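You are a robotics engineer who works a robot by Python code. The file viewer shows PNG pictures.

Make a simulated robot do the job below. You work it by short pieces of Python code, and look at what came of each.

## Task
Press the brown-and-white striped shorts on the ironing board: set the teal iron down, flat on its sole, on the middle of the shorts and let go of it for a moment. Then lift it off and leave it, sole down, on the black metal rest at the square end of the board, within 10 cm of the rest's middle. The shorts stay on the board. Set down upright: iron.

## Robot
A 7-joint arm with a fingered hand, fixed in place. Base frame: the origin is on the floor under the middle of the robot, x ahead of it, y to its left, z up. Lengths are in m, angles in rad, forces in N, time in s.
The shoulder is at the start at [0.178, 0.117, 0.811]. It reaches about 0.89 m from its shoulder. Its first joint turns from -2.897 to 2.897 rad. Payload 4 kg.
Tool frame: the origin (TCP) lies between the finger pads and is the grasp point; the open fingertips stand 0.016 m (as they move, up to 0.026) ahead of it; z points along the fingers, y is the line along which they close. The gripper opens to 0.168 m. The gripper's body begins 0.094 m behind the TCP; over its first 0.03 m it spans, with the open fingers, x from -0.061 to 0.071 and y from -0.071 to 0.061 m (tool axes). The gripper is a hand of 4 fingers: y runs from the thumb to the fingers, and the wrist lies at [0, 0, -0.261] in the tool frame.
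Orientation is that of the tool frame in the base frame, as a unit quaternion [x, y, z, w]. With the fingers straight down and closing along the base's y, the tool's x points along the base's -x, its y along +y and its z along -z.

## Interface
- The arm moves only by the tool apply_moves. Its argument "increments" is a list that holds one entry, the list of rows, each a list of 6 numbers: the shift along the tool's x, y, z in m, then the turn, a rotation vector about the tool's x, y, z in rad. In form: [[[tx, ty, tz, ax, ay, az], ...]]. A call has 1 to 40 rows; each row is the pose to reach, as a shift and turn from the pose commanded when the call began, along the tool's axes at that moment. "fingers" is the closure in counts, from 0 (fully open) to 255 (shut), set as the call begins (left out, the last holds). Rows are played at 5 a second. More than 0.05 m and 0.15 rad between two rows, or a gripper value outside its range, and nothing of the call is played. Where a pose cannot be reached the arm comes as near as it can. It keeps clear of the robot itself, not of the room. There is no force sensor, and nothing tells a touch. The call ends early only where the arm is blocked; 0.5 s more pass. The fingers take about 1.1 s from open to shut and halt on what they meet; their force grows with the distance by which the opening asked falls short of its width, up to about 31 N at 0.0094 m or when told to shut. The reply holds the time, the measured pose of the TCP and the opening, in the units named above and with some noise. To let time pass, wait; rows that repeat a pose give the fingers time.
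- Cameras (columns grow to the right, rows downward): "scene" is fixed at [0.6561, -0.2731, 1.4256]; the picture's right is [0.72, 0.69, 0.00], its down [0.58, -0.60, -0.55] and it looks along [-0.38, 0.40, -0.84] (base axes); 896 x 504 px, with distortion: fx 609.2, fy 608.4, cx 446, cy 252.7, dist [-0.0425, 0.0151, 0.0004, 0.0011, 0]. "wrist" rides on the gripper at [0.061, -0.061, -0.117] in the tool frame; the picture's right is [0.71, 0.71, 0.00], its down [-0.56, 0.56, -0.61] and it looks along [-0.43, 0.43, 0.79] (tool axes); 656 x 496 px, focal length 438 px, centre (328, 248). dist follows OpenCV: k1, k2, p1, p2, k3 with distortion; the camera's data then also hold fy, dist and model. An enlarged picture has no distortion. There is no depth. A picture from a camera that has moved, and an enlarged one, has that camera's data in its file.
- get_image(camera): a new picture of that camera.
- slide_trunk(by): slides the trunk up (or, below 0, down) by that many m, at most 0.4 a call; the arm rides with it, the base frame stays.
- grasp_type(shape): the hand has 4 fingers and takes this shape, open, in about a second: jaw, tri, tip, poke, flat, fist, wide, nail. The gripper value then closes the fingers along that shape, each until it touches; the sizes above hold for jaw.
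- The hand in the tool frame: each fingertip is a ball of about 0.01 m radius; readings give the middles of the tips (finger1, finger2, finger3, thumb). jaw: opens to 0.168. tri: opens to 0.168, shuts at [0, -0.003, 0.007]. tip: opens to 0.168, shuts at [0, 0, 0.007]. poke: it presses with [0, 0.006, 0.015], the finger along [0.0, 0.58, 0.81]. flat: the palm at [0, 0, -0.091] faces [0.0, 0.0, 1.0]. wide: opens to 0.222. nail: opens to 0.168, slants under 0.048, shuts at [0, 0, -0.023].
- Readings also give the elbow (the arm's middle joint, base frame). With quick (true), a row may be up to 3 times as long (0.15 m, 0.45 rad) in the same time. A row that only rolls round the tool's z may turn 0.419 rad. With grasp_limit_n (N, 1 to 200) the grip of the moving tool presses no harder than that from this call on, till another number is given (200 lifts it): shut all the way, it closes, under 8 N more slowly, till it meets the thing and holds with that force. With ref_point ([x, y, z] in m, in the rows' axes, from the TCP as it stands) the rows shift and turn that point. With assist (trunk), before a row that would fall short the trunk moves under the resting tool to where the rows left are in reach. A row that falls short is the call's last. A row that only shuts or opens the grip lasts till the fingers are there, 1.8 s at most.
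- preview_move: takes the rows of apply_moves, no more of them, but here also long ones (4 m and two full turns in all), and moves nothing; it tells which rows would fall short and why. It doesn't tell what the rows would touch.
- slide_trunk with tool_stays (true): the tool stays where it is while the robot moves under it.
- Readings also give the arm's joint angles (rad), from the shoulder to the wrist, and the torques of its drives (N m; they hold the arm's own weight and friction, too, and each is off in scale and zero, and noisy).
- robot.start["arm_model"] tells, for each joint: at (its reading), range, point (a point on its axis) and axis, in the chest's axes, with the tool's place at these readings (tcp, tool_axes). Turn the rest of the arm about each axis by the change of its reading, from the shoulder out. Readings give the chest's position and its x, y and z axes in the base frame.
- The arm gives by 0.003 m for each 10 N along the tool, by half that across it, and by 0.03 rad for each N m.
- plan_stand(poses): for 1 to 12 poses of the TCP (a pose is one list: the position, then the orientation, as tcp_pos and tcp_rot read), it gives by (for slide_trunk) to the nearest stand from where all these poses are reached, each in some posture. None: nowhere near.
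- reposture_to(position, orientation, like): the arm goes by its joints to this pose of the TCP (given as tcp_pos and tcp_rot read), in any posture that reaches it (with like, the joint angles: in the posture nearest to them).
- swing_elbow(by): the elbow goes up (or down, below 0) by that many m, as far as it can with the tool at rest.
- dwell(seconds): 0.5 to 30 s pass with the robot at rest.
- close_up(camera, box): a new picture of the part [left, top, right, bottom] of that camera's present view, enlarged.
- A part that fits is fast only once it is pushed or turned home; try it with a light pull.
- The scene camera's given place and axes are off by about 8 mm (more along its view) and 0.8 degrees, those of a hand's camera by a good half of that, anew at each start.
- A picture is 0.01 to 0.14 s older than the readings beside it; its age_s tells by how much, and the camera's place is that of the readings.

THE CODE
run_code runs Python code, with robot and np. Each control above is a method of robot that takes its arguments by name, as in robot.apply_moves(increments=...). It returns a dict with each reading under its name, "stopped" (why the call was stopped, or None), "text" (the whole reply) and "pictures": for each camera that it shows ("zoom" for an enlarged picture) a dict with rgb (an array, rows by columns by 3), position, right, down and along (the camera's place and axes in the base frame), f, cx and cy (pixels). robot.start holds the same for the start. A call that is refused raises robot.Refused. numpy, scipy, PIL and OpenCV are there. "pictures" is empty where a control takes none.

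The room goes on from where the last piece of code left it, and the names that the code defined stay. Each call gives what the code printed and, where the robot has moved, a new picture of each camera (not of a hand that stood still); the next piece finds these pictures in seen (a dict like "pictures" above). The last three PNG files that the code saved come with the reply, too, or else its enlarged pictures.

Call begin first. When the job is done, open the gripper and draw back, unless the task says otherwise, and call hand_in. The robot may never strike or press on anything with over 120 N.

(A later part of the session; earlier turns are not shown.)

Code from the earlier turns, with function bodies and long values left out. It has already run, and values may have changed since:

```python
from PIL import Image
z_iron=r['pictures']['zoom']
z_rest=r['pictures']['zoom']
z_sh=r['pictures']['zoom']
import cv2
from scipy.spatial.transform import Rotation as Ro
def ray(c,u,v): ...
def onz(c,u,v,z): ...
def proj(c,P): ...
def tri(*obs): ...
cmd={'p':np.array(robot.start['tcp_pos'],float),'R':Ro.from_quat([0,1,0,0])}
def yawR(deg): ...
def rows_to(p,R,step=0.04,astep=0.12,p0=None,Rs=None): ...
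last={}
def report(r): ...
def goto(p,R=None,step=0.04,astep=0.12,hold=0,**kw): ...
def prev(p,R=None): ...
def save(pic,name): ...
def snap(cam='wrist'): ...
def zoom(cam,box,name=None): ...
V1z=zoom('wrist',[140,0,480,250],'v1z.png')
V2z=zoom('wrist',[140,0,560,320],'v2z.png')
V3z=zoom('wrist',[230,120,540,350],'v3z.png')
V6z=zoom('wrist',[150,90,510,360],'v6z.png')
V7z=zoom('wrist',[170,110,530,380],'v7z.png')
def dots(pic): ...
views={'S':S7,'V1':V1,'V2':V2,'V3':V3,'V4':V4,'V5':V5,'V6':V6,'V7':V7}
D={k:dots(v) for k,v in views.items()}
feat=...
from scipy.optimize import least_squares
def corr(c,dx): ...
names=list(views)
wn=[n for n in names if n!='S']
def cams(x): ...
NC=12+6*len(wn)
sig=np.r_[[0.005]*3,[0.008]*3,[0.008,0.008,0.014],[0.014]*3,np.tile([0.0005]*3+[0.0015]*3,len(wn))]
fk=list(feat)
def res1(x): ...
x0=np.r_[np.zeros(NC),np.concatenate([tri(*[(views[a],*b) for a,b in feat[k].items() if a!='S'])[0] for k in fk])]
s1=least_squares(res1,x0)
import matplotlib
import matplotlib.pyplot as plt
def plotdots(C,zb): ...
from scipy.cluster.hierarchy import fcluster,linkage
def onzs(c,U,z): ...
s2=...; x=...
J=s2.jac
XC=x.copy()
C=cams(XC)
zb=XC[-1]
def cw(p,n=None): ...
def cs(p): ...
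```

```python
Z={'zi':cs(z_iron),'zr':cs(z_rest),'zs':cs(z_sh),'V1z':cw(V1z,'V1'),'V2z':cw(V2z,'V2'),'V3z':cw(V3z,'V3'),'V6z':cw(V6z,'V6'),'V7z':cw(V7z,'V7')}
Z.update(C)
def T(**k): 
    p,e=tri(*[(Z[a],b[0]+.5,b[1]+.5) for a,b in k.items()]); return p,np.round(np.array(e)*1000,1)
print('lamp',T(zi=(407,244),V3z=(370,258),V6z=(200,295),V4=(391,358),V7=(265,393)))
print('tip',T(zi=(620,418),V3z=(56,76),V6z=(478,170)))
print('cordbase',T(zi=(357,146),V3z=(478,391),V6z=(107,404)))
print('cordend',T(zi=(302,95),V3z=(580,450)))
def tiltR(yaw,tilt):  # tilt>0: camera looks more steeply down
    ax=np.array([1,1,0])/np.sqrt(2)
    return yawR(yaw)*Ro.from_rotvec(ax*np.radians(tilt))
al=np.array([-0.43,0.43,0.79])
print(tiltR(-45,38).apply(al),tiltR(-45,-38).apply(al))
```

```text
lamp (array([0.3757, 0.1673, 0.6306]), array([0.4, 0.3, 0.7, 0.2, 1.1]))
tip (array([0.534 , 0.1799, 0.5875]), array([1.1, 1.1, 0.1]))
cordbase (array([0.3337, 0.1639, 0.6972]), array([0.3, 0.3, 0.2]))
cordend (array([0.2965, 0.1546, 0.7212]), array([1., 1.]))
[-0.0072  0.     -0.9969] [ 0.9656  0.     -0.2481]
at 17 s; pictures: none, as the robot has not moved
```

```python
prev([0.50,0.35,0.85],tiltR(-45,30))
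r=goto([0.50,0.38,0.86],yawR(-90))
prev([0.48,0.33,0.85],tiltR(-45,30))
r=goto([0.48,0.33,0.85],tiltR(-45,30)); V8=snap(); V8z=zoom('wrist',[170,110,530,380],'v8z.png')
```

```text
would fall short: row 13, 14, 15, 16 (row 13: joint 6 at its end (1 is at the shoulder); short by 0.008 m and 0.105 rad; the last pose is in reach with the trunk moved by 0.05 m; with assist the robot looks for a place from which the rows are in reach)
fingertips at the last pose, as now bent (base frame): [[0.44, 0.416, 0.876], [0.554, 0.416, 0.81], [0.554, 0.284, 0.81], [0.44, 0.284, 0.876]]
t 18.6 pos [0.5019, 0.3801, 0.8604] err [0.0019 0.0001 0.0004] rerr [0.0028 0.     0.0028] w 0.1677 stopped None
  q [-0.78, 0.099, 0.368, 1.335, -0.007, 1.436, 0.684] tq [-0.07, -0.5, -13.16, -6.18, 0.03, -0.05, -0.12] elbow [0.2773, 0.1978, 1.1202]
every row is in reach
fingertips at the last pose, as now bent (base frame): [[0.42, 0.396, 0.876], [0.534, 0.396, 0.81], [0.534, 0.264, 0.81], [0.42, 0.264, 0.876]]
t 22.1 pos [0.4796, 0.3309, 0.8476] err [-0.0004  0.0009 -0.0024] rerr [-0.0109 -0.0256 -0.0265] w 0.1677 stopped None
  q [-0.635, 0.016, 0.723, 0.929, 0.728, 2.007, -0.876] tq [0.5, 0.92, -15.61, -5.48, 0.1, 0.68, -0.14] elbow [0.3579, 0.2159, 1.0626]
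at 22 s; pictures: scene, wrist, v8z.png
```

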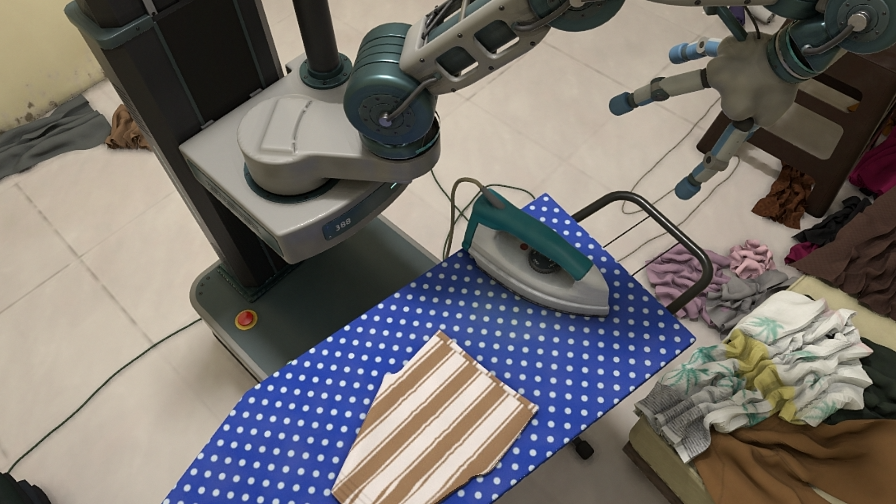

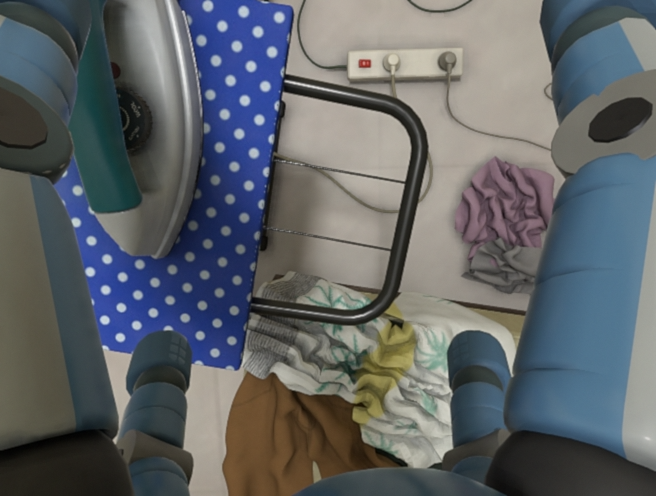

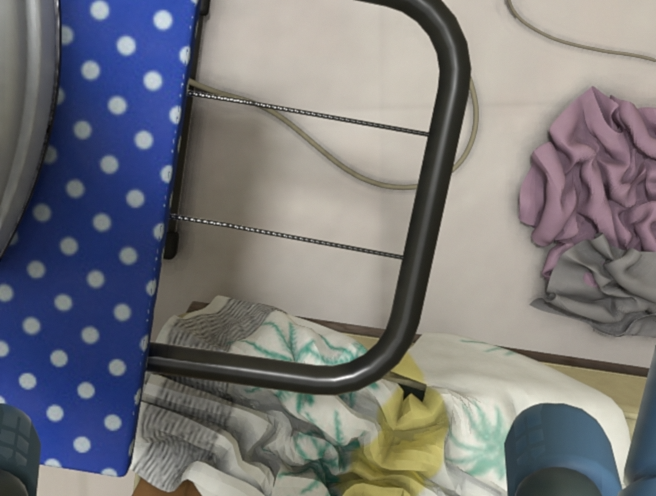

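```python
r=goto([0.44,0.17,0.85],tiltR(-45,28)); V9=snap(); V9z=zoom('wrist',[130,10,530,310],'v9z.png')
prev([0.45,-0.04,0.80],tiltR(35,-20))
```

```text
t 23.6 pos [0.4351, 0.1702, 0.8488] err [-0.0049  0.0002 -0.0012] rerr [-0.0056 -0.018  -0.0339] w 0.1677 stopped None
  q [-0.621, 0.244, 0.309, 1.6, 1.079, 1.773, -1.484] tq [0.07, -0.16, -10.96, -4.68, 0.22, 0.32, -0.12] elbow [0.3012, 0.1391, 1.1289]
every row is in reach
fingertips at the last pose, as now bent (base frame): [[0.364, -0.084, 0.771], [0.388, 0.038, 0.816], [0.517, 0.011, 0.819], [0.493, -0.11, 0.774]]
at 24 s; pictures: scene, wrist, v9z.png
```

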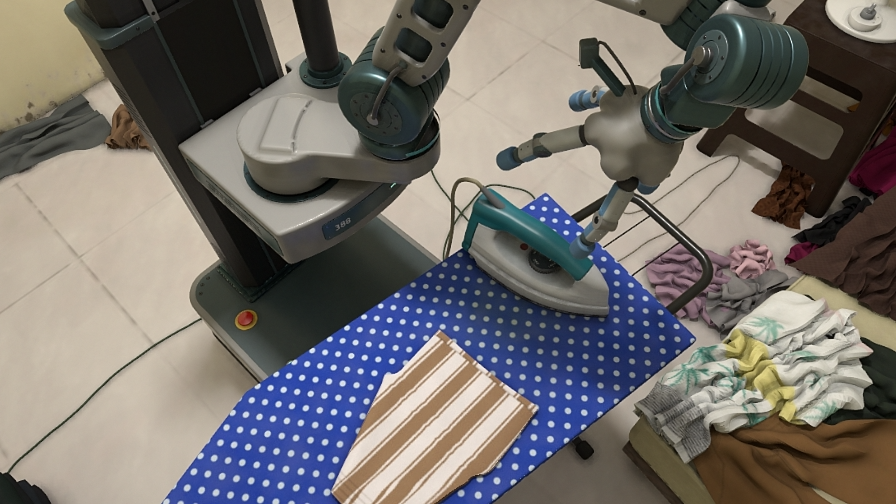

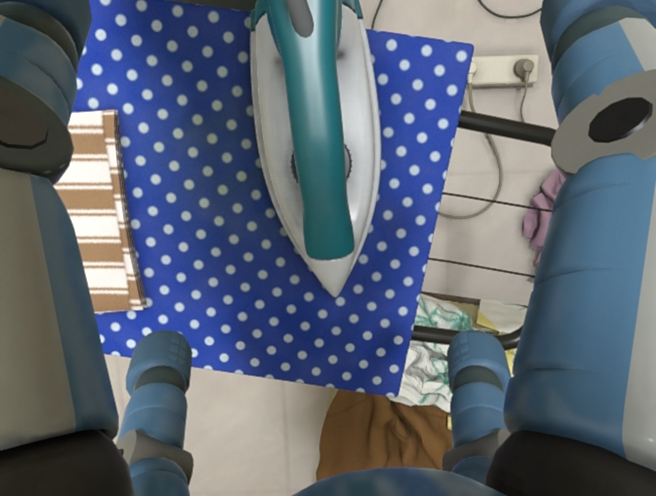

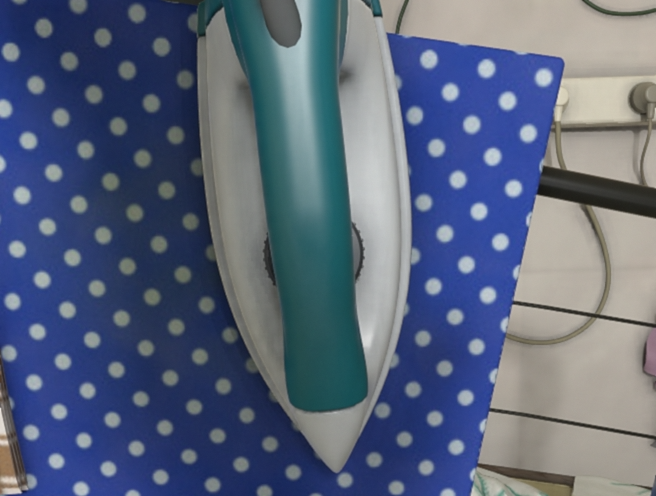

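```python
def resync(r=None):
    r=r or last
    cmd['p']=np.array(r['tcp_pos'],float);cmd['R']=Ro.from_quat(r['tcp_rot'])
resync()
r=goto([0.45,0.0,0.87],yawR(20))
r=goto([0.43,-0.05,0.75],tiltR(45,-20)); V10=snap(); V10z=zoom('wrist',[130,90,530,390],'v10z.png')
```

```text
t 26.4 pos [0.4498, 0.0027, 0.8725] err [-0.0002  0.0027  0.0025] rerr [-0.0059 -0.001   0.0089] w 0.1677 stopped None
  q [-0.574, 0.897, -0.223, 1.997, 0.024, 1.367, -2.278] tq [-0.06, 0.22, -5.92, -6.08, 0.09, -0.18, -0.06] elbow [0.176, 0.0993, 1.1555]
t 27.9 pos [0.4308, -0.0476, 0.7512] err [0.0008 0.0024 0.0012] rerr [ 0.0022 -0.0032  0.0041] w 0.1677 stopped None
  q [-0.204, 1.026, -0.002, 2.297, -0.497, 1.054, -2.773] tq [-0.17, 0.48, -6.61, -4.45, -0.5, -0.07, -0.07] elbow [0.2469, 0.0103, 1.1522]
at 28 s; pictures: scene, wrist, v10z.png
```

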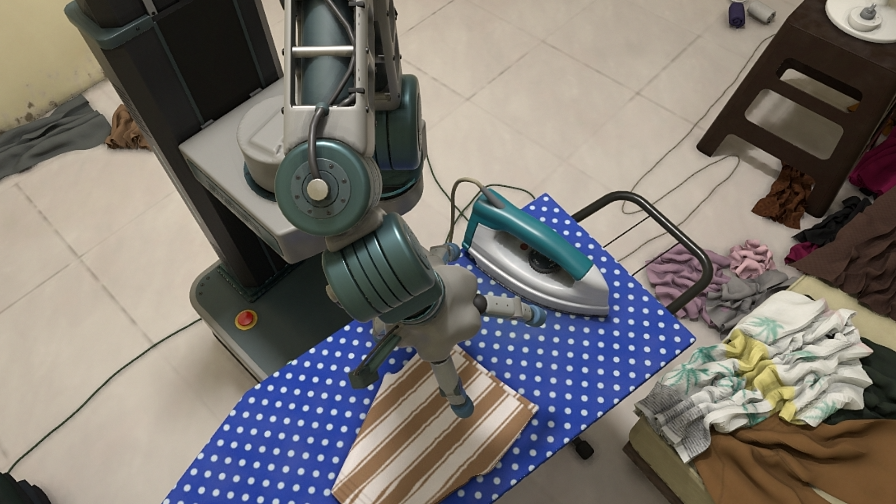

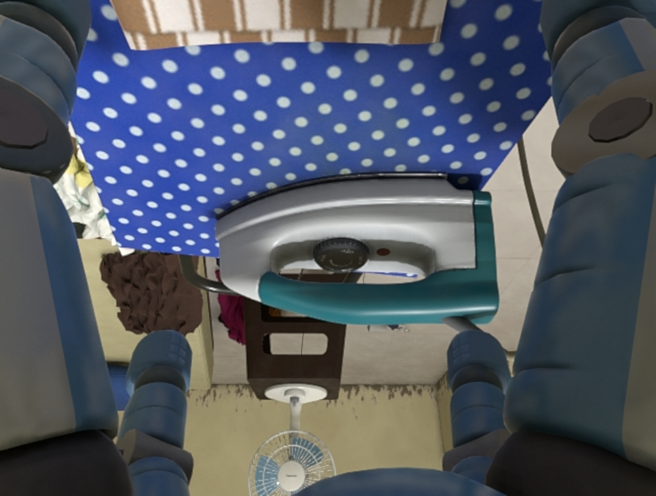

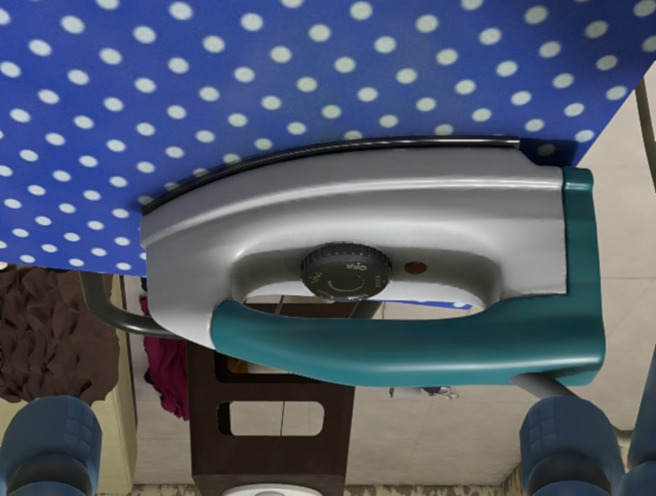

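```python
Xold=XC.copy()
views.update({'V8':V8,'V9':V9,'V10':V10})
for n in ('V8','V9','V10'): D[n]=dots(views[n])
names=list(views); wn=[n for n in names if n!='S']; NC=12+6*len(wn)
sig=np.r_[[0.005]*3,[0.008]*3,[0.008,0.008,0.014],[0.014]*3,np.tile([0.0004]*3+[0.0015]*3,len(wn))]
x=np.r_[Xold[:-1],np.zeros(18),Xold[-1]]
for it in range(3):
    C=cams(x)
    allP=np.concatenate([onzs(C[n],D[n]+0.5,x[-1]) for n in names])
    lab=fcluster(linkage(allP[:,:2],'average'),0.009 if it==0 else 0.003,'distance')-1
    cnt=np.bincount(lab); ok=(cnt[lab]>=2)&(allP[:,1]>-0.33)
    def res2(x):
        C=cams(x)
        P=np.concatenate([onzs(C[n],D[n]+0.5,x[-1]) for n in names])[:,:2]
        m=np.stack([np.bincount(lab,P[:,0]),np.bincount(lab,P[:,1])],1)/cnt[:,None]
        return np.r_[x[:NC]/sig,((P-m[lab])[ok]/0.0003).ravel()]
    s2=least_squares(res2,x,loss='soft_l1',f_scale=2);x=s2.x
    print(ok.sum(),np.std(s2.fun[NC:])*0.3,'mm',x[:12],x[-1])
print(x[12:NC].reshape(-1,6))
J=s2.jac;print(np.sqrt(np.diag(np.linalg.inv(J.T@J)))[list(range(12))+[-1]])
XC=x.copy();C=cams(XC);zb=XC[-1]
Z={'zi':cs(z_iron),'zr':cs(z_rest),'zs':cs(z_sh)}
for n,p in dict(V1z=V1z,V2z=V2z,V3z=V3z,V6z=V6z,V7z=V7z,V8z=V8z,V9z=V9z,V10z=V10z).items(): Z[n]=cw(p,n[:-1])
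Z.update(C)
print('lamp',T(zi=(407,244),V3z=(370,258),V6z=(200,295),V10z=(415,267)))
print('tip',T(zi=(620,418),V3z=(56,76),V6z=(478,170),V10z=(141,212)))
print('nose top',T(V9z=(337,472),V3z=(66,160),V6z=(471,247),V10z=(147,305)))
print('cordbase',T(zi=(357,146),V3z=(478,391),V6z=(107,404),V9z=(288,46)))
print('sole rear -y',T(V10z=(519,142),V3z=(510,167),zi=(286,293)))
print('sole rear +y',onz(Z['V6z'],85,202,zb+0.002))
print('w1',T(V1z=(397,378),V2z=(452,424),V8z=(403,257),zr=(546,208),V7z=(385,86)))
print('w2',T(V1z=(502,320),V2z=(531,387),V8z=(429,134),zr=(471,141),V7z=(246,83)))
```

```text
1180 0.04735490820622334 mm [ 0.0015 -0.0021  0.0004 -0.0078  0.0085 -0.0012 -0.0102  0.0062  0.0043
 -0.0102 -0.0084  0.0233] 0.5806554246438808
1180 0.047354908188595224 mm [ 0.0015 -0.0021  0.0004 -0.0078  0.0085 -0.0012 -0.0102  0.0062  0.0043
 -0.0102 -0.0084  0.0233] 0.5806554246678928
1180 0.04735490816972265 mm [ 0.0015 -0.0021  0.0004 -0.0078  0.0085 -0.0012 -0.0102  0.0062  0.0043
 -0.0102 -0.0084  0.0233] 0.5806554246428043
[[-0.0002  0.     -0.0001  0.0003 -0.0015  0.0001]
 [ 0.0003 -0.0002 -0.      0.0001  0.003   0.0003]
 [ 0.0007  0.      0.0003 -0.0005  0.0011 -0.0009]
 [-0.0001  0.0004 -0.0009 -0.0001 -0.001   0.0001]
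 [-0.0003 -0.0004  0.0015  0.0001  0.0004  0.0011]
 [ 0.0001 -0.0005  0.0002 -0.0007 -0.0009  0.0001]
 [ 0.      0.0008 -0.001  -0.0007 -0.001  -0.0013]
 [ 0.0003 -0.0001 -0.0003  0.001   0.0011 -0.0001]
 [-0.0001  0.0002  0.0001  0.0003 -0.001   0.0022]
 [-0.0008 -0.0002  0.0004  0.0001  0.0007 -0.0014]]
[0.0003 0.0005 0.0009 0.0006 0.0009 0.001  0.0008 0.0008 0.0014 0.0007
 0.0009 0.0009 0.0008]
lamp (array([0.375 , 0.1674, 0.6273]), array([0.4, 0.3, 0.3, 0.2]))
tip (array([0.5336, 0.1797, 0.5837]), array([1.5, 0.8, 0.5, 0.8]))
nose top (array([0.5206, 0.1777, 0.647 ]), array([1.1, 0.3, 1.1, 0.8]))
cordbase (array([0.3335, 0.1638, 0.6942]), array([0.3, 0.2, 0.3, 0.1]))
sole rear -y (array([0.3265, 0.111 , 0.5859]), array([0.5, 0.6, 1. ]))
sole rear +y [0.3182 0.2144 0.5827]
w1 (array([0.539 , 0.3972, 0.5495]), array([0.7, 2.3, 1.7, 0.7, 0.9]))
w2 (array([0.4702, 0.4114, 0.5488]), array([0.8, 2. , 1.8, 0.4, 1.1]))
at 28 s; pictures: none, as the robot has not moved
```

```python
IO=np.array([0.3224,0.1627,zb]); ia=np.arctan2(0.1797-0.1627,0.5336-0.3224); ex=np.array([np.cos(ia),np.sin(ia),0]);ey=np.array([-np.sin(ia),np.cos(ia),0]);ez=np.array([0,0,1.])
print(np.degrees(ia))
def ortho(c,O,a,b,ra,rb,s=3000,grid=0.02):
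    A,B=np.meshgrid(np.arange(ra[0],ra[1],1/s),np.arange(rb[1],rb[0],-1/s))
    P=O+A[...,None]*a+B[...,None]*b
    uv=(proj(c,P.reshape(-1,3))-0.5).reshape(A.shape+(2,)).astype(np.float32)
    im=cv2.remap(c['rgb'],uv[...,0],uv[...,1],cv2.INTER_CUBIC)
    ov=im.copy()
    for g in np.arange(np.ceil(ra[0]/grid)*grid,ra[1],grid):
        u=int(round((g-ra[0])*s));cv2.line(ov,(u,0),(u,im.shape[0]),(255,255,0),1)
    for g in np.arange(np.ceil(rb[0]/grid)*grid,rb[1],grid):
        v=int(round((rb[1]-g)*s));cv2.line(ov,(0,v),(im.shape[1],v),(255,255,0),1)
    im=cv2.addWeighted(im,0.7,ov,0.3,0)
    for g in np.arange(np.ceil(ra[0]/grid)*grid,ra[1],grid):
        u=int(round((g-ra[0])*s));cv2.putText(im,'%d'%round(g*100),(u+1,12),0,0.4,(255,0,0),1)
    for g in np.arange(np.ceil(rb[0]/grid)*grid,rb[1],grid):
        v=int(round((rb[1]-g)*s));cv2.putText(im,'%d'%round(g*100),(1,v-2),0,0.4,(255,0,0),1)
    return im
a=ortho(Z['V10z'],IO,ex,ez,(-0.06,0.24),(-0.02,0.15))
b=ortho(Z['V9z'],IO+ez*0.098,ex,ey,(-0.06,0.24),(-0.07,0.07))
Image.fromarray(np.vstack([a,b])).save('iron.png')
X_=np.array([1.,0,0]);Y_=np.array([0,1.,0])
ims=[ortho(Z[n],np.array([0,0,0.549]),X_,Y_,(0.33,0.67),(0.22,0.46),s=1700) for n in ('V8','V7z','V1z','zr')]
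Image.fromarray(np.vstack([np.hstack(ims[:2]),np.hstack(ims[2:])])).save('rest.png')
ims=[ortho(Z[n],np.array([0,0,0.589]),X_,Y_,(0.28,0.60),(-0.32,0.04),s=1700) for n in ('V5','S')]
Image.fromarray(np.hstack(ims)).save('sh.png')
```

```text
4.60195457093715
at 28 s; pictures: iron.png, rest.png, sh.png
```

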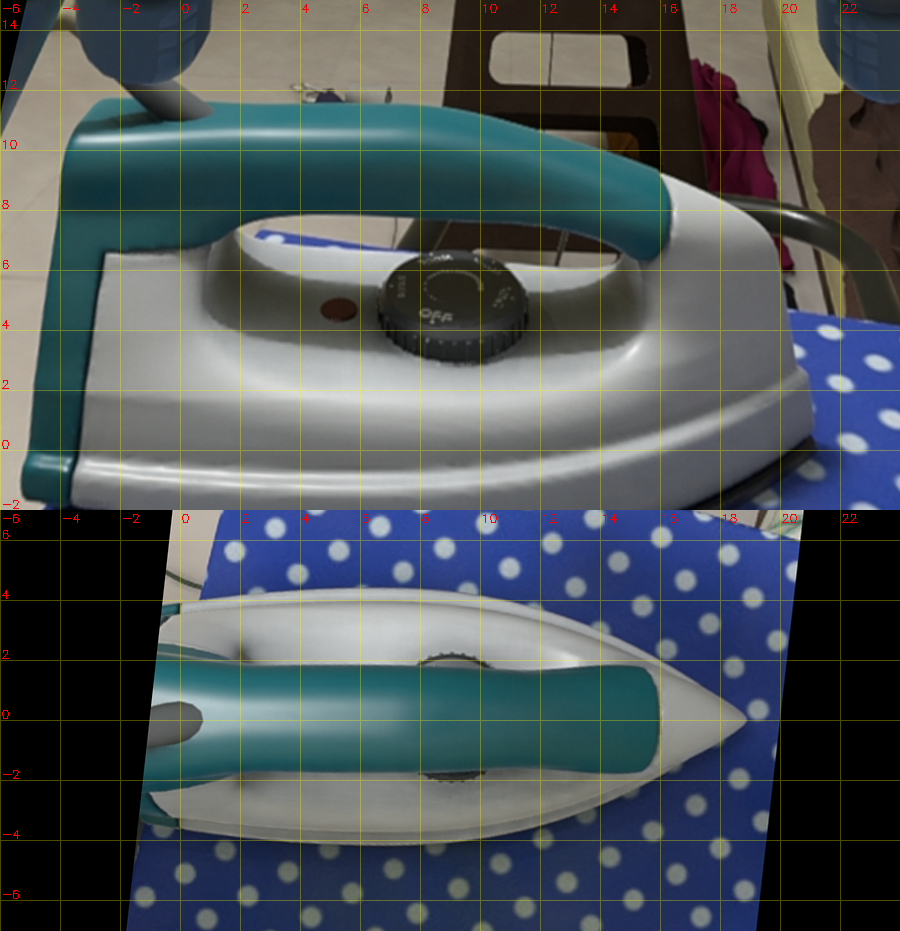

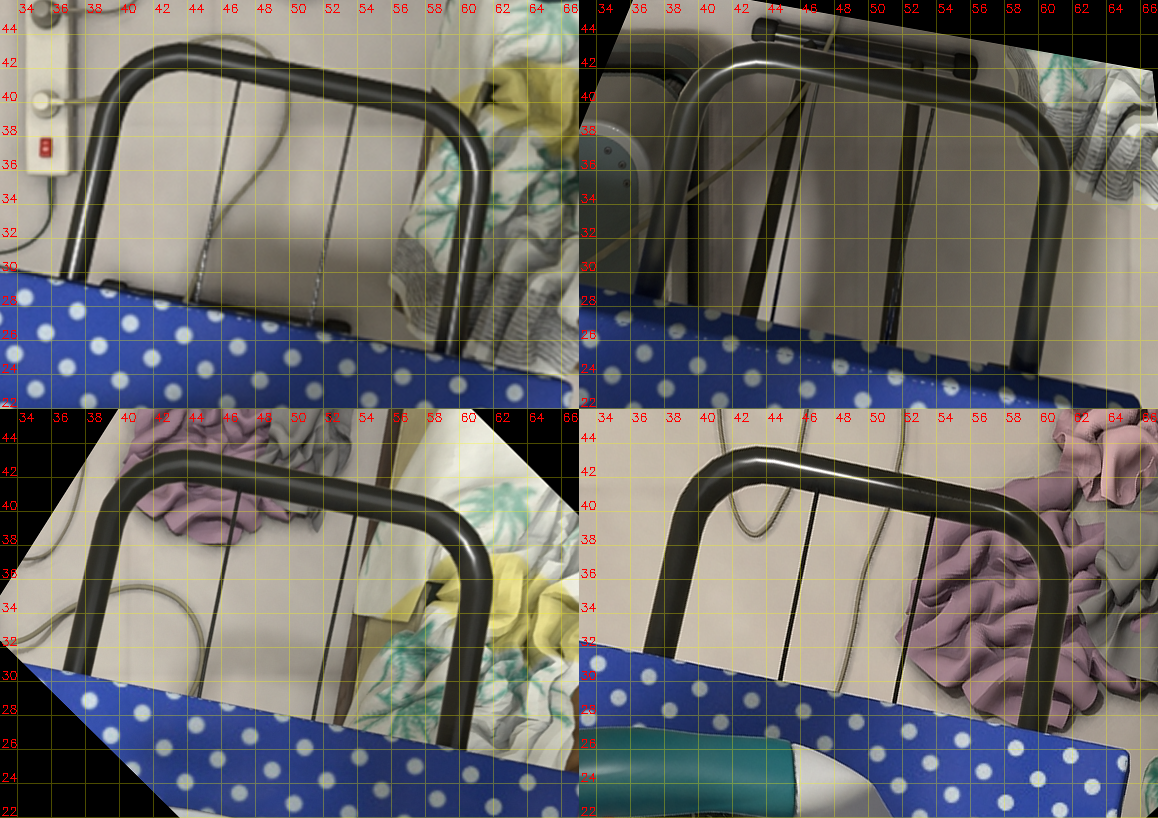

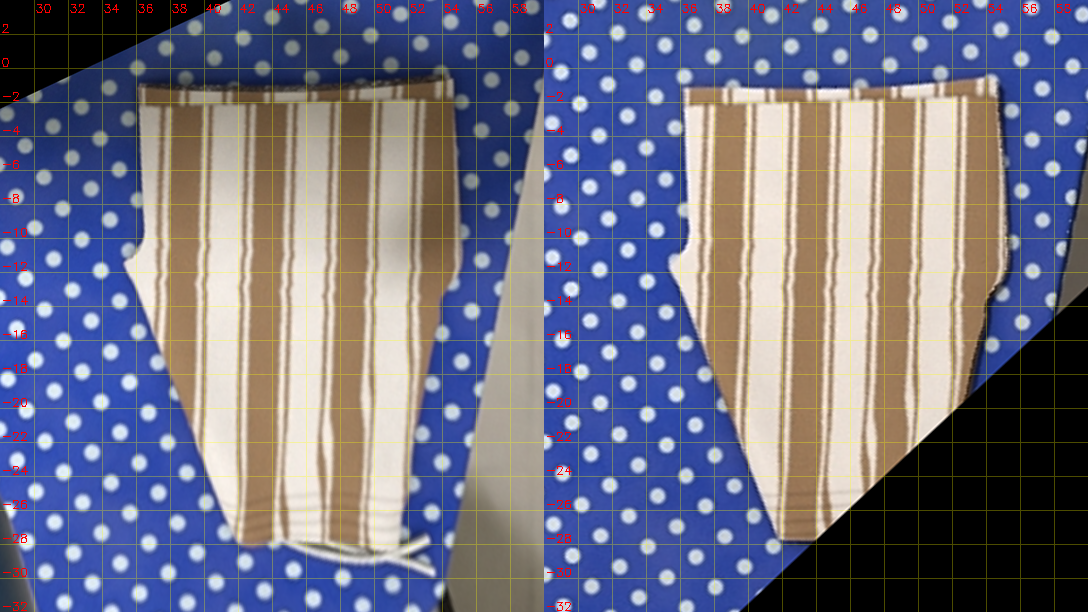

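```python
print(T(S=(538,407),V2=(156,59),V4=(288,195),V5=(396,116),V6=(443,308)))
print(T(zs=(707,260),V10=(131,49),V9=(144,309),V6z=(532,404)))
print(T(zs=(459,65),V10=(440,40),V9=(113,111),V6z=(277,454)))
YG=np.degrees(ia)-45
r=goto([0.45,0.0,0.87],yawR(20))
r=goto([0.47,0.10,0.85],yawR(YG))
for f in (100,170,200,255):
    r=robot.apply_moves(increments=[[[0]*6]*3],fingers=f); print(f,r['width'],r['fingertips'])
    if f==170: zoom('scene',[450,100,700,320],'h170.png'); save(snap(),'w170.png')
r=robot.apply_moves(increments=[[[0]*6]*3],fingers=0);report(r)
```

```text
(array([ 0.5451, -0.0049,  0.5886]), array([0.3, 1.5, 1.1, 0.4, 1.7]))
(array([ 0.5453, -0.0055,  0.5904]), array([0.6, 0.1, 1. , 1. ]))
(array([ 0.3621, -0.0125,  0.589 ]), array([0.5, 1.7, 1. , 1.1]))
t 29.3 pos [0.4495, -0.0006, 0.8728] err [-0.0005 -0.0006  0.0028] rerr [-0.0039 -0.0007 -0.0013] w 0.1677 stopped None
  q [-0.569, 0.902, -0.229, 1.997, 0.019, 1.368, -2.271] tq [-1.01, -0.72, -5.47, -6.4, 0.04, -0.13, -0.11] elbow [0.1762, 0.0964, 1.1523]
t 31.6 pos [0.4716, 0.103, 0.8508] err [0.0016 0.003  0.0008] rerr [-0.0033 -0.0031  0.0028] w 0.1677 stopped None
  q [-0.841, 0.904, -0.08, 1.929, 0.017, 1.29, -0.948] tq [0.14, 0.38, -7.53, -5.71, -0.08, -0.16, -0.1] elbow [0.1856, 0.1237, 1.1549]
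100 0.1014 [[0.06, 0.0002, 0.0068], [-0.0002, 0.0607, 0.0068], [-0.0605, 0.0001, 0.0067], [0.0003, -0.0602, 0.0066]]
170 0.0551 [[0.0369, 0.0003, 0.007], [-0.0002, 0.0366, 0.0068], [-0.037, 0.0001, 0.0073], [0.0002, -0.0374, 0.0068]]
200 0.0375 [[0.0264, 0.0005, 0.0063], [0.0013, 0.0269, 0.0063], [-0.0275, -0.0001, 0.0066], [0.0, -0.0262, 0.0057]]
255 0.0 [[0.0098, 0.0002, 0.0071], [-0.0009, 0.0075, 0.0064], [-0.0109, -0.0003, 0.0082], [0.0005, -0.0066, 0.0066]]
t 40.1 pos [0.4714, 0.1029, 0.8508] err [0.0014 0.0029 0.0008] rerr [-0.0021 -0.0056  0.0046] w 0.1672 stopped None
  q [-0.84, 0.906, -0.082, 1.93, 0.012, 1.29, -0.949] tq [-0.29, -0.09, -7.38, -6.05, -0.04, -0.09, -0.1] elbow [0.1856, 0.1237, 1.1549]
at 40 s; pictures: scene, wrist, h170.png, w170.png
```

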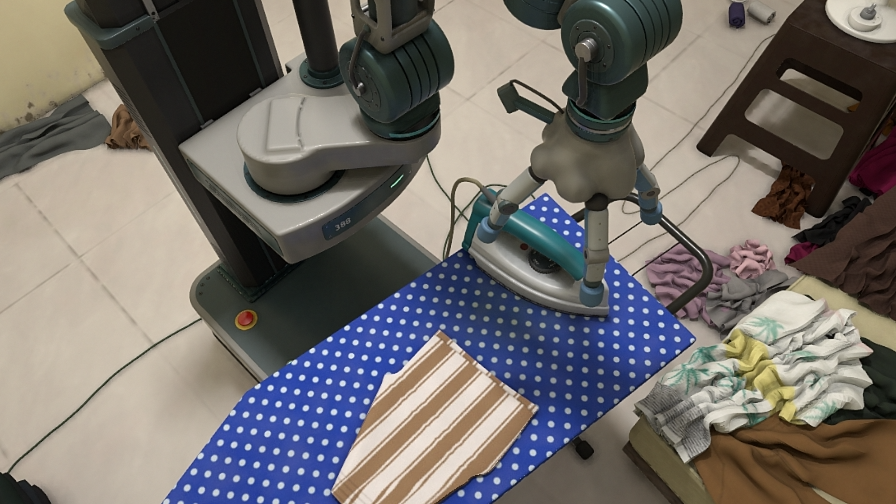

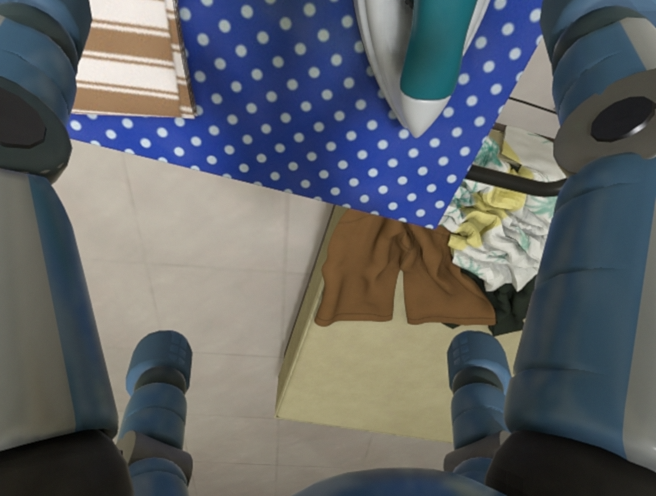

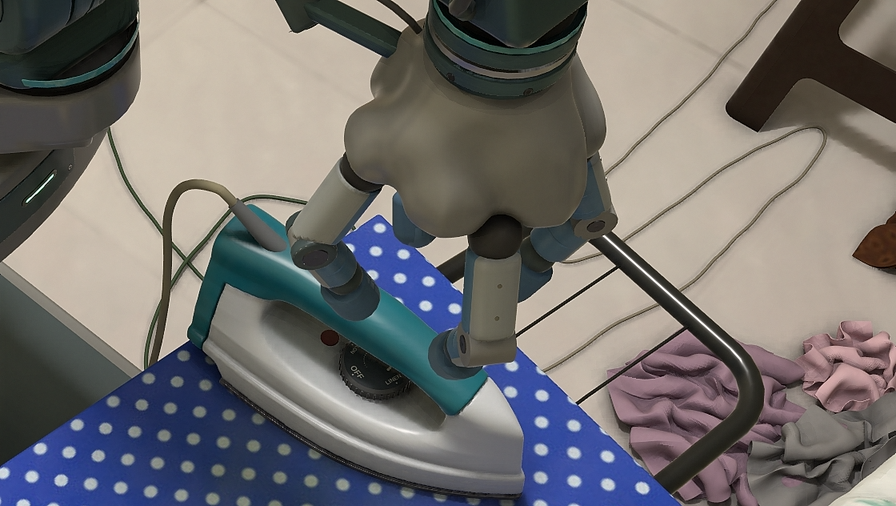

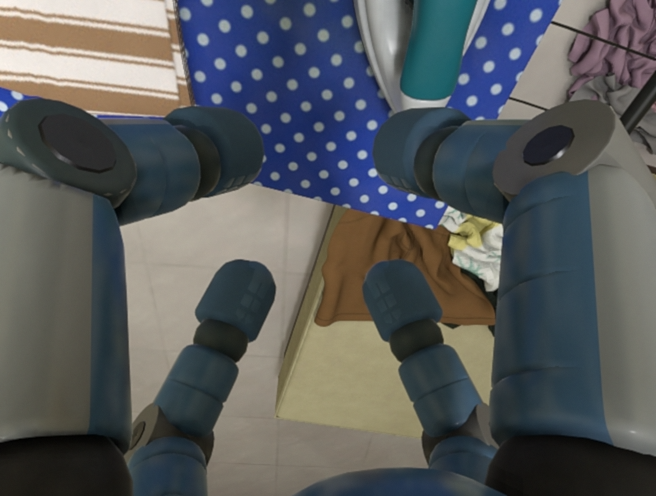

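```python
SG=0.075;HG=0.094
G=IO+ex*SG+ez*HG; RG=yawR(YG); print(G)
def meas(n=4):
    P=[];Q=[];Tq=[]
    for i in range(n):
        r=robot.apply_moves(increments=[[[0]*6]]);P.append(r['tcp_pos']);Q.append(r['tcp_rot']);Tq.append(r['joint torques'])
    return np.mean(P,0),Ro.from_quat(Q).mean(),np.mean(Tq,0),r
def sync(n=3):
    p,R,tq,r=meas(n);cmd['p']=p;cmd['R']=R;return tq
r=goto(G+ez*0.14,RG,fingers=70)
r=goto(G+ez*0.07,RG,step=0.02)
sync(); r=goto(G+ez*0.07,RG,hold=1)
p,R,tq0,r=meas(5);print(p-G,(R*RG.inv()).as_rotvec(),tq0)
w=cw(snap());im=w['rgb'].copy()
for s_ in np.arange(0.02,0.2,0.01):
    u=proj(w,IO+ex*s_+ez*0.10)[0];cv2.circle(im,(int(u[0]),int(u[1])),2,(255,0,0),-1)
Image.fromarray(im).save('w.png'); zoom('scene',[420,130,660,340],'s.png');
```

```text
[0.3972 0.1687 0.6747]
t 41.3 pos [0.3963, 0.1718, 0.8164] err [-0.0009  0.0031  0.0017] rerr [-0.0021 -0.0056  0.0046] w 0.1014 stopped None
  q [-1.086, 0.984, -0.202, 2.175, 0.01, 1.166, -0.78] tq [0.6, -0.37, -5.07, -6.22, -0.02, -0.01, -0.14] elbow [0.1191, 0.1437, 1.1565]
t 42.6 pos [0.3982, 0.1717, 0.7462] err [0.001  0.003  0.0015] rerr [-0.0021 -0.0056  0.0046] w 0.1218 stopped None
  q [-1.073, 0.974, -0.091, 2.328, 0.005, 0.902, -0.777] tq [-0.51, 0.42, -6.55, -5.04, -0.06, -0.04, -0.14] elbow [0.1511, 0.1455, 1.1528]
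t 44.2 pos [0.3964, 0.1672, 0.744] err [-0.0008 -0.0015 -0.0007] rerr [ 0.0026  0.0012 -0.0036] w 0.1218 stopped None
  q [-1.063, 0.983, -0.091, 2.337, -0.005, 0.901, -0.78] tq [0.11, 0.17, -6.65, -4.99, 0.03, -0.15, -0.15] elbow [0.1511, 0.1465, 1.1566]
[-0.0007 -0.0016  0.0694] [ 0.0026  0.0012 -0.0036] [-0.31  -0.078 -6.28  -5.236 -0.016 -0.076 -0.106]
at 46 s; pictures: scene, wrist, w.png, s.png
```

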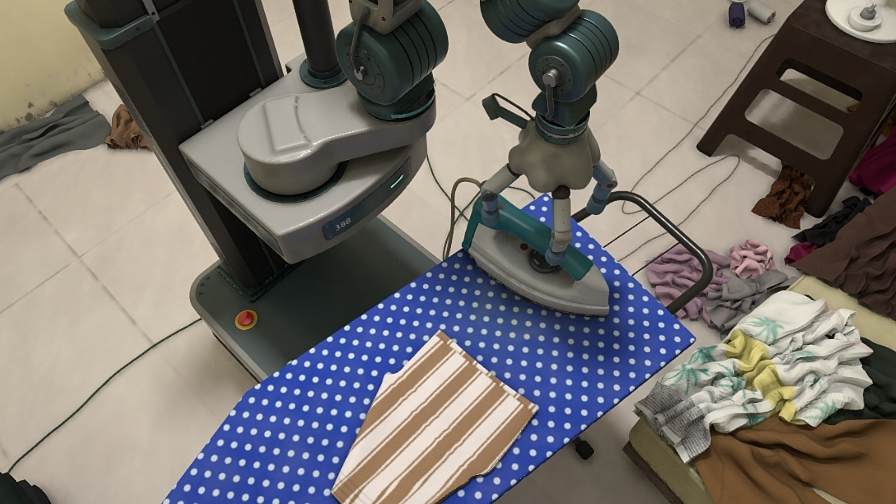

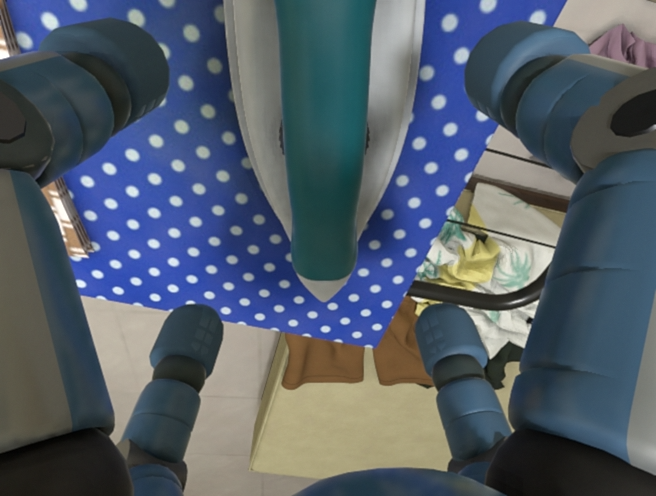

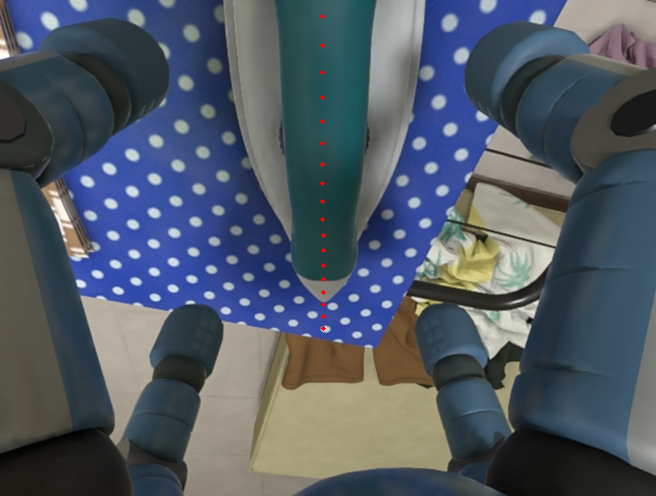

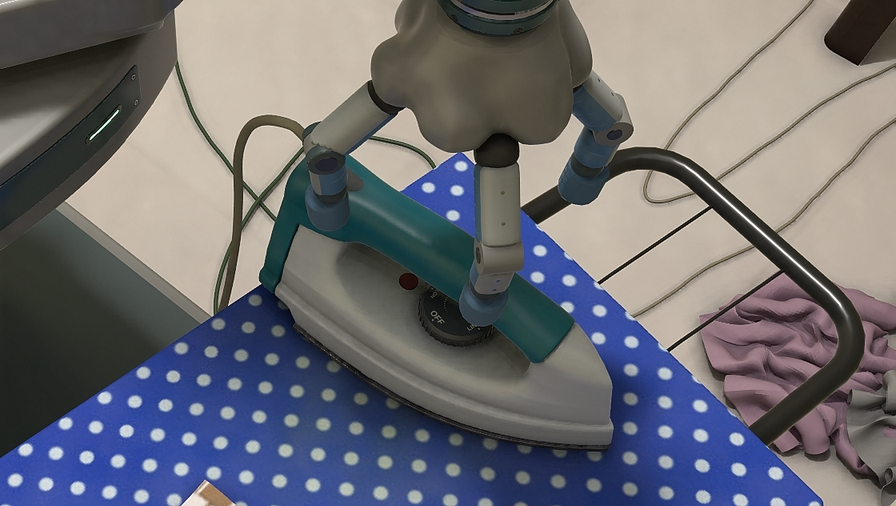

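```python
print(robot.plan_stand(poses=[list(G)+list(RG.as_quat()),[0.456,-0.126,0.684]+list(yawR(-135).as_quat()),[0.456,-0.126,0.76]+list(yawR(-135).as_quat()),[0.45,0.37,0.652]+list(yawR(-36).as_quat())])['text'])
prev(G,RG)
r=goto(G+ez*0.03+[0.0003,0.0008,0],RG,step=0.01)
r=goto(G+[0.0003,0.0008,0],RG,step=0.008,hold=1)
zoom('scene',[420,140,660,350],'s.png');
```

```text
by: 0.0
every row is in reach
fingertips at the last pose, as now bent (base frame): [[0.343, 0.213, 0.668], [0.442, 0.22, 0.667], [0.45, 0.122, 0.667], [0.351, 0.114, 0.667]]
t 47.0 pos [0.3987, 0.1694, 0.7043] err [ 0.0012 -0.0001 -0.0004] rerr [ 0.0026  0.0012 -0.0036] w 0.1218 stopped None
  q [-1.054, 0.965, 0.01, 2.393, -0.003, 0.742, -0.771] tq [0.37, -0.46, -6.86, -5.04, -0.08, -0.14, -0.1] elbow [0.1822, 0.1477, 1.1543]
t 48.2 pos [0.397, 0.1681, 0.6743] err [-0.0005 -0.0014 -0.0004] rerr [ 0.0026  0.0012 -0.0036] w 0.1218 stopped None
  q [-1.045, 0.955, 0.098, 2.428, -0.003, 0.62, -0.77] tq [-0.01, -0.03, -7.85, -3.86, -0.07, -0.14, -0.11] elbow [0.2044, 0.1477, 1.1475]
at 48 s; pictures: scene, wrist, s.png
```

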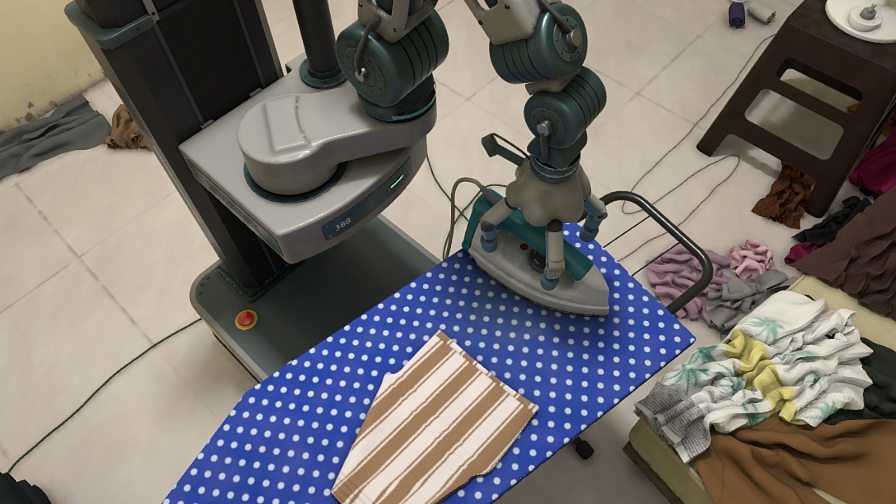

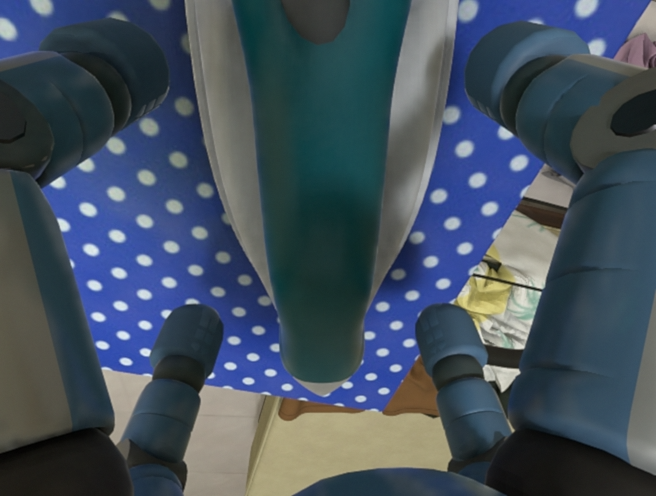

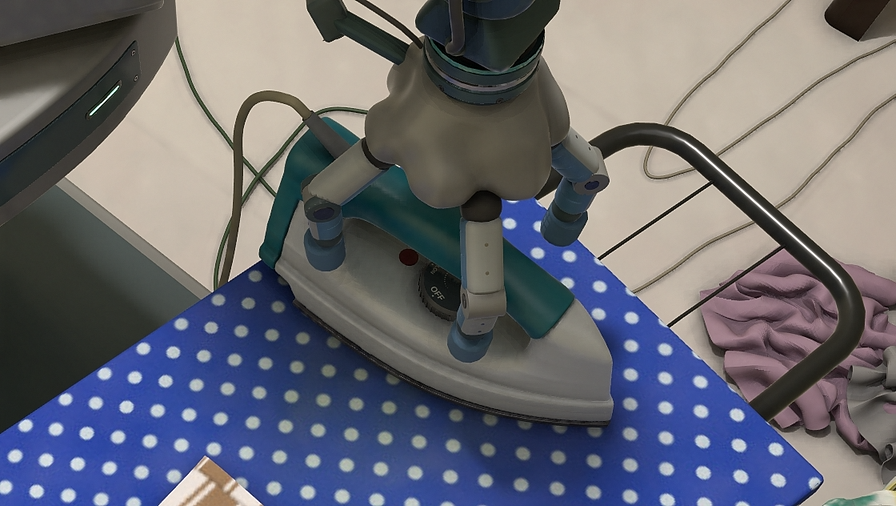

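```python
Wpre=snap()
def fing(f,n=3,**k):
    r=robot.apply_moves(increments=[[[0]*6]*n],fingers=f,**k); last.clear(); last.update(r)
    print(f,'w',r['width'],r['fingertips'],r['tcp_pos'],r['joint torques'],r['stopped']); return r
for f in (140,160,175,190,200): r=fing(f)
zoom('scene',[440,160,640,330],'s.png');
```

```text
140 w 0.0741 [[0.0469, 0.0001, 0.0065], [0.0002, 0.0469, 0.0073], [-0.0465, -0.0005, 0.0072], [0.0008, -0.0471, 0.0069]] [0.3969, 0.1681, 0.6745] [-0.23, 0.09, -7.61, -4.17, -0.01, -0.08, -0.08] None
160 w 0.0621 [[0.0396, -0.0002, 0.0061], [-0.0006, 0.0396, 0.0063], [-0.0397, 0.0001, 0.0063], [0.0002, -0.0411, 0.0076]] [0.3969, 0.1681, 0.6745] [-0.03, -0.08, -7.74, -4.05, -0.02, -0.06, -0.11] None
175 w 0.0556 [[0.0353, 0.0004, 0.0064], [-0.0002, 0.0364, 0.0055], [-0.0353, 0.0004, 0.0065], [-0.0004, -0.035, 0.0064]] [0.3973, 0.168, 0.6741] [-0.38, 0.12, -8.46, -4.31, -0.06, -0.02, -0.15] None
190 w 0.038 [[0.0199, 0.0001, 0.0023], [0.0005, 0.0192, 0.0029], [-0.0169, -0.0003, 0.0031], [-0.0007, -0.0219, 0.0031]] [0.3971, 0.1679, 0.6713] [-0.5, 0.09, -9.88, -5.16, -0.01, -0.05, -0.12] None
200 w 0.0398 [[0.0214, 0.0007, 0.0042], [-0.0001, 0.0233, 0.0047], [-0.0212, 0.0002, 0.0031], [0.0004, -0.0231, 0.0033]] [0.397, 0.1679, 0.6712] [-0.88, 0.26, -10.06, -5.27, -0.01, -0.07, -0.14] None
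at 55 s; pictures: scene, wrist, s.png
```

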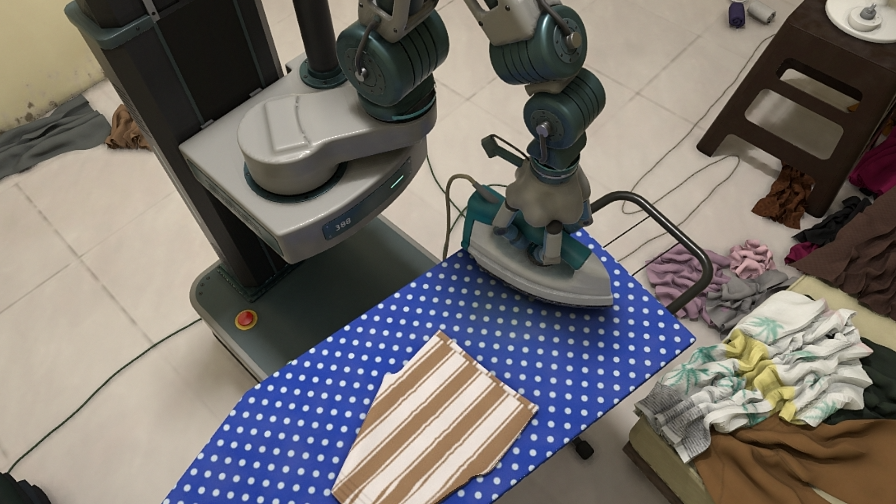

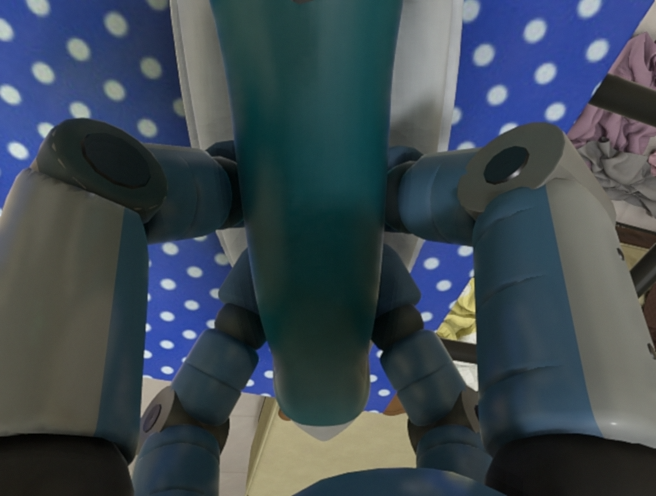

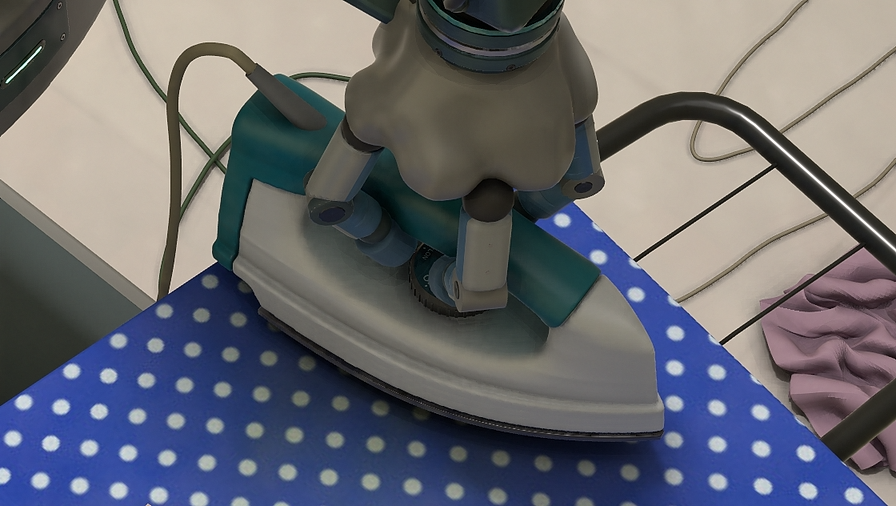

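```python
Ri=Ro.from_euler('z',ia)
def toI(P): return Ri.inv().apply(P-IO)
M={'tip':T(zi=(620,418),V3z=(56,76),V6z=(478,170),V10z=(141,212))[0],
   'nose':T(V9z=(337,472),V3z=(66,160),V6z=(471,247),V10z=(147,305))[0],
   'cordbase':T(zi=(357,146),V3z=(478,391),V6z=(107,404),V9z=(288,46))[0],
   'rearR':T(V10z=(519,142),V3z=(510,167),zi=(286,293))[0],
   'tealR':T(V10z=(566,293),V3z=(549,317),zi=(292,184))[0],
   'cordend':T(zi=(302,95),V3z=(580,450))[0],
   'lamp':T(zi=(407,244),V3z=(370,258),V6z=(200,295),V10z=(415,267))[0]}
M={k:toI(v) for k,v in M.items()};print(M)
print('dial top',toI(T(V10z=(357,266),V3z=(329,219),zi=(437,283))[0]))
def fitiron(obs,init=None):
    x0=np.r_[IO,Ri.as_rotvec()] if init is None else init
    def f(x): return np.concatenate([proj(c,x[:3]+Ro.from_rotvec(x[3:]).apply(M[k]))[0]-0.5-np.array(uv) for c,k,uv in obs])
    s=least_squares(f,x0);print('res',np.round(s.fun,1),'origin',s.x[:3],'yaw,pitch(+ nose down),roll',Ro.from_rotvec(s.x[3:]).as_euler('ZYX',degrees=True))
    return s.x
zs_=cs(zoom('scene',[440,160,640,330]));w=cw(snap())
xi=fitiron([(zs_,'tip',(662,436)),(zs_,'rearR',(259,309)),(zs_,'tealR',(253,180)),(zs_,'cordend',(252,69)),(zs_,'cordbase',(326,124)),(w,'nose',(325,441)),(w,'cordbase',(307,4))])
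Rn=Ro.from_rotvec(xi[3:]);Rt=Ro.from_quat(last['tcp_rot']);pt=np.array(last['tcp_pos'])
print('tcp in iron',Rn.inv().apply(pt-xi[:3]))
print('tips in iron',Rn.inv().apply(pt+Rt.apply(last['fingertips'])-xi[:3]))
```

```text
{'tip': array([0.2119, 0.    , 0.003 ]), 'nose': array([ 0.1988, -0.0009,  0.0663]), 'cordbase': array([0.0111, 0.0002, 0.1136]), 'rearR': array([-0.0001, -0.0519,  0.0053]), 'tealR': array([-0.017 , -0.0257,  0.0798]), 'cordend': array([-0.0267, -0.0061,  0.1375]), 'lamp': array([0.0528, 0.0004, 0.0466])}
dial top [ 0.0846 -0.015   0.0538]
res [ 2.8 -1.3 -0.6  2.6 -0.1 -2.6  1.1 -0.5 -1.  -0.3 -2.2 -1.9 -0.1  0. ] origin [0.3258 0.1594 0.59  ] yaw,pitch(+ nose down),roll [ 5.7203 -6.3    -0.6459]
tcp in iron [0.0801 0.0006 0.0728]
tips in iron [[ 0.0655  0.0166  0.0705]
 [ 0.0964  0.0167  0.0665]
 [ 0.0945 -0.0146  0.0679]
 [ 0.0629 -0.0151  0.0712]]
at 56 s; pictures: 091_zoom.png
```

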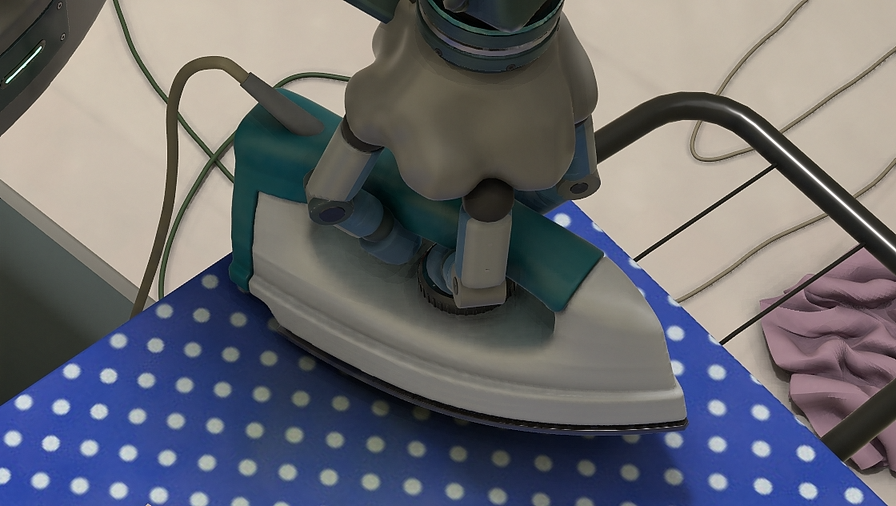

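```python
r=robot.dwell(seconds=1.0);report(r)
zs_=cs(zoom('scene',[440,160,640,330],'s.png'));w=cw(snap())
print(r['fingertips'])
```

```text
t 57.0 pos [0.3969, 0.1679, 0.6712] err [-0.0006 -0.0016 -0.0035] rerr [ 0.0033  0.0031 -0.0017] w 0.0411 stopped None
  q [-1.047, 0.956, 0.101, 2.433, -0.003, 0.606, -0.771] tq [-0.53, -0.02, -9.91, -5.38, -0.04, -0.03, -0.11] elbow [0.2072, 0.1525, 1.1508]
[[0.0223, 0.0003, 0.003], [-0.0001, 0.0239, 0.0043], [-0.0219, 0.0004, 0.004], [0.0004, -0.0231, 0.0033]]
at 57 s; pictures: scene, wrist, s.png
```

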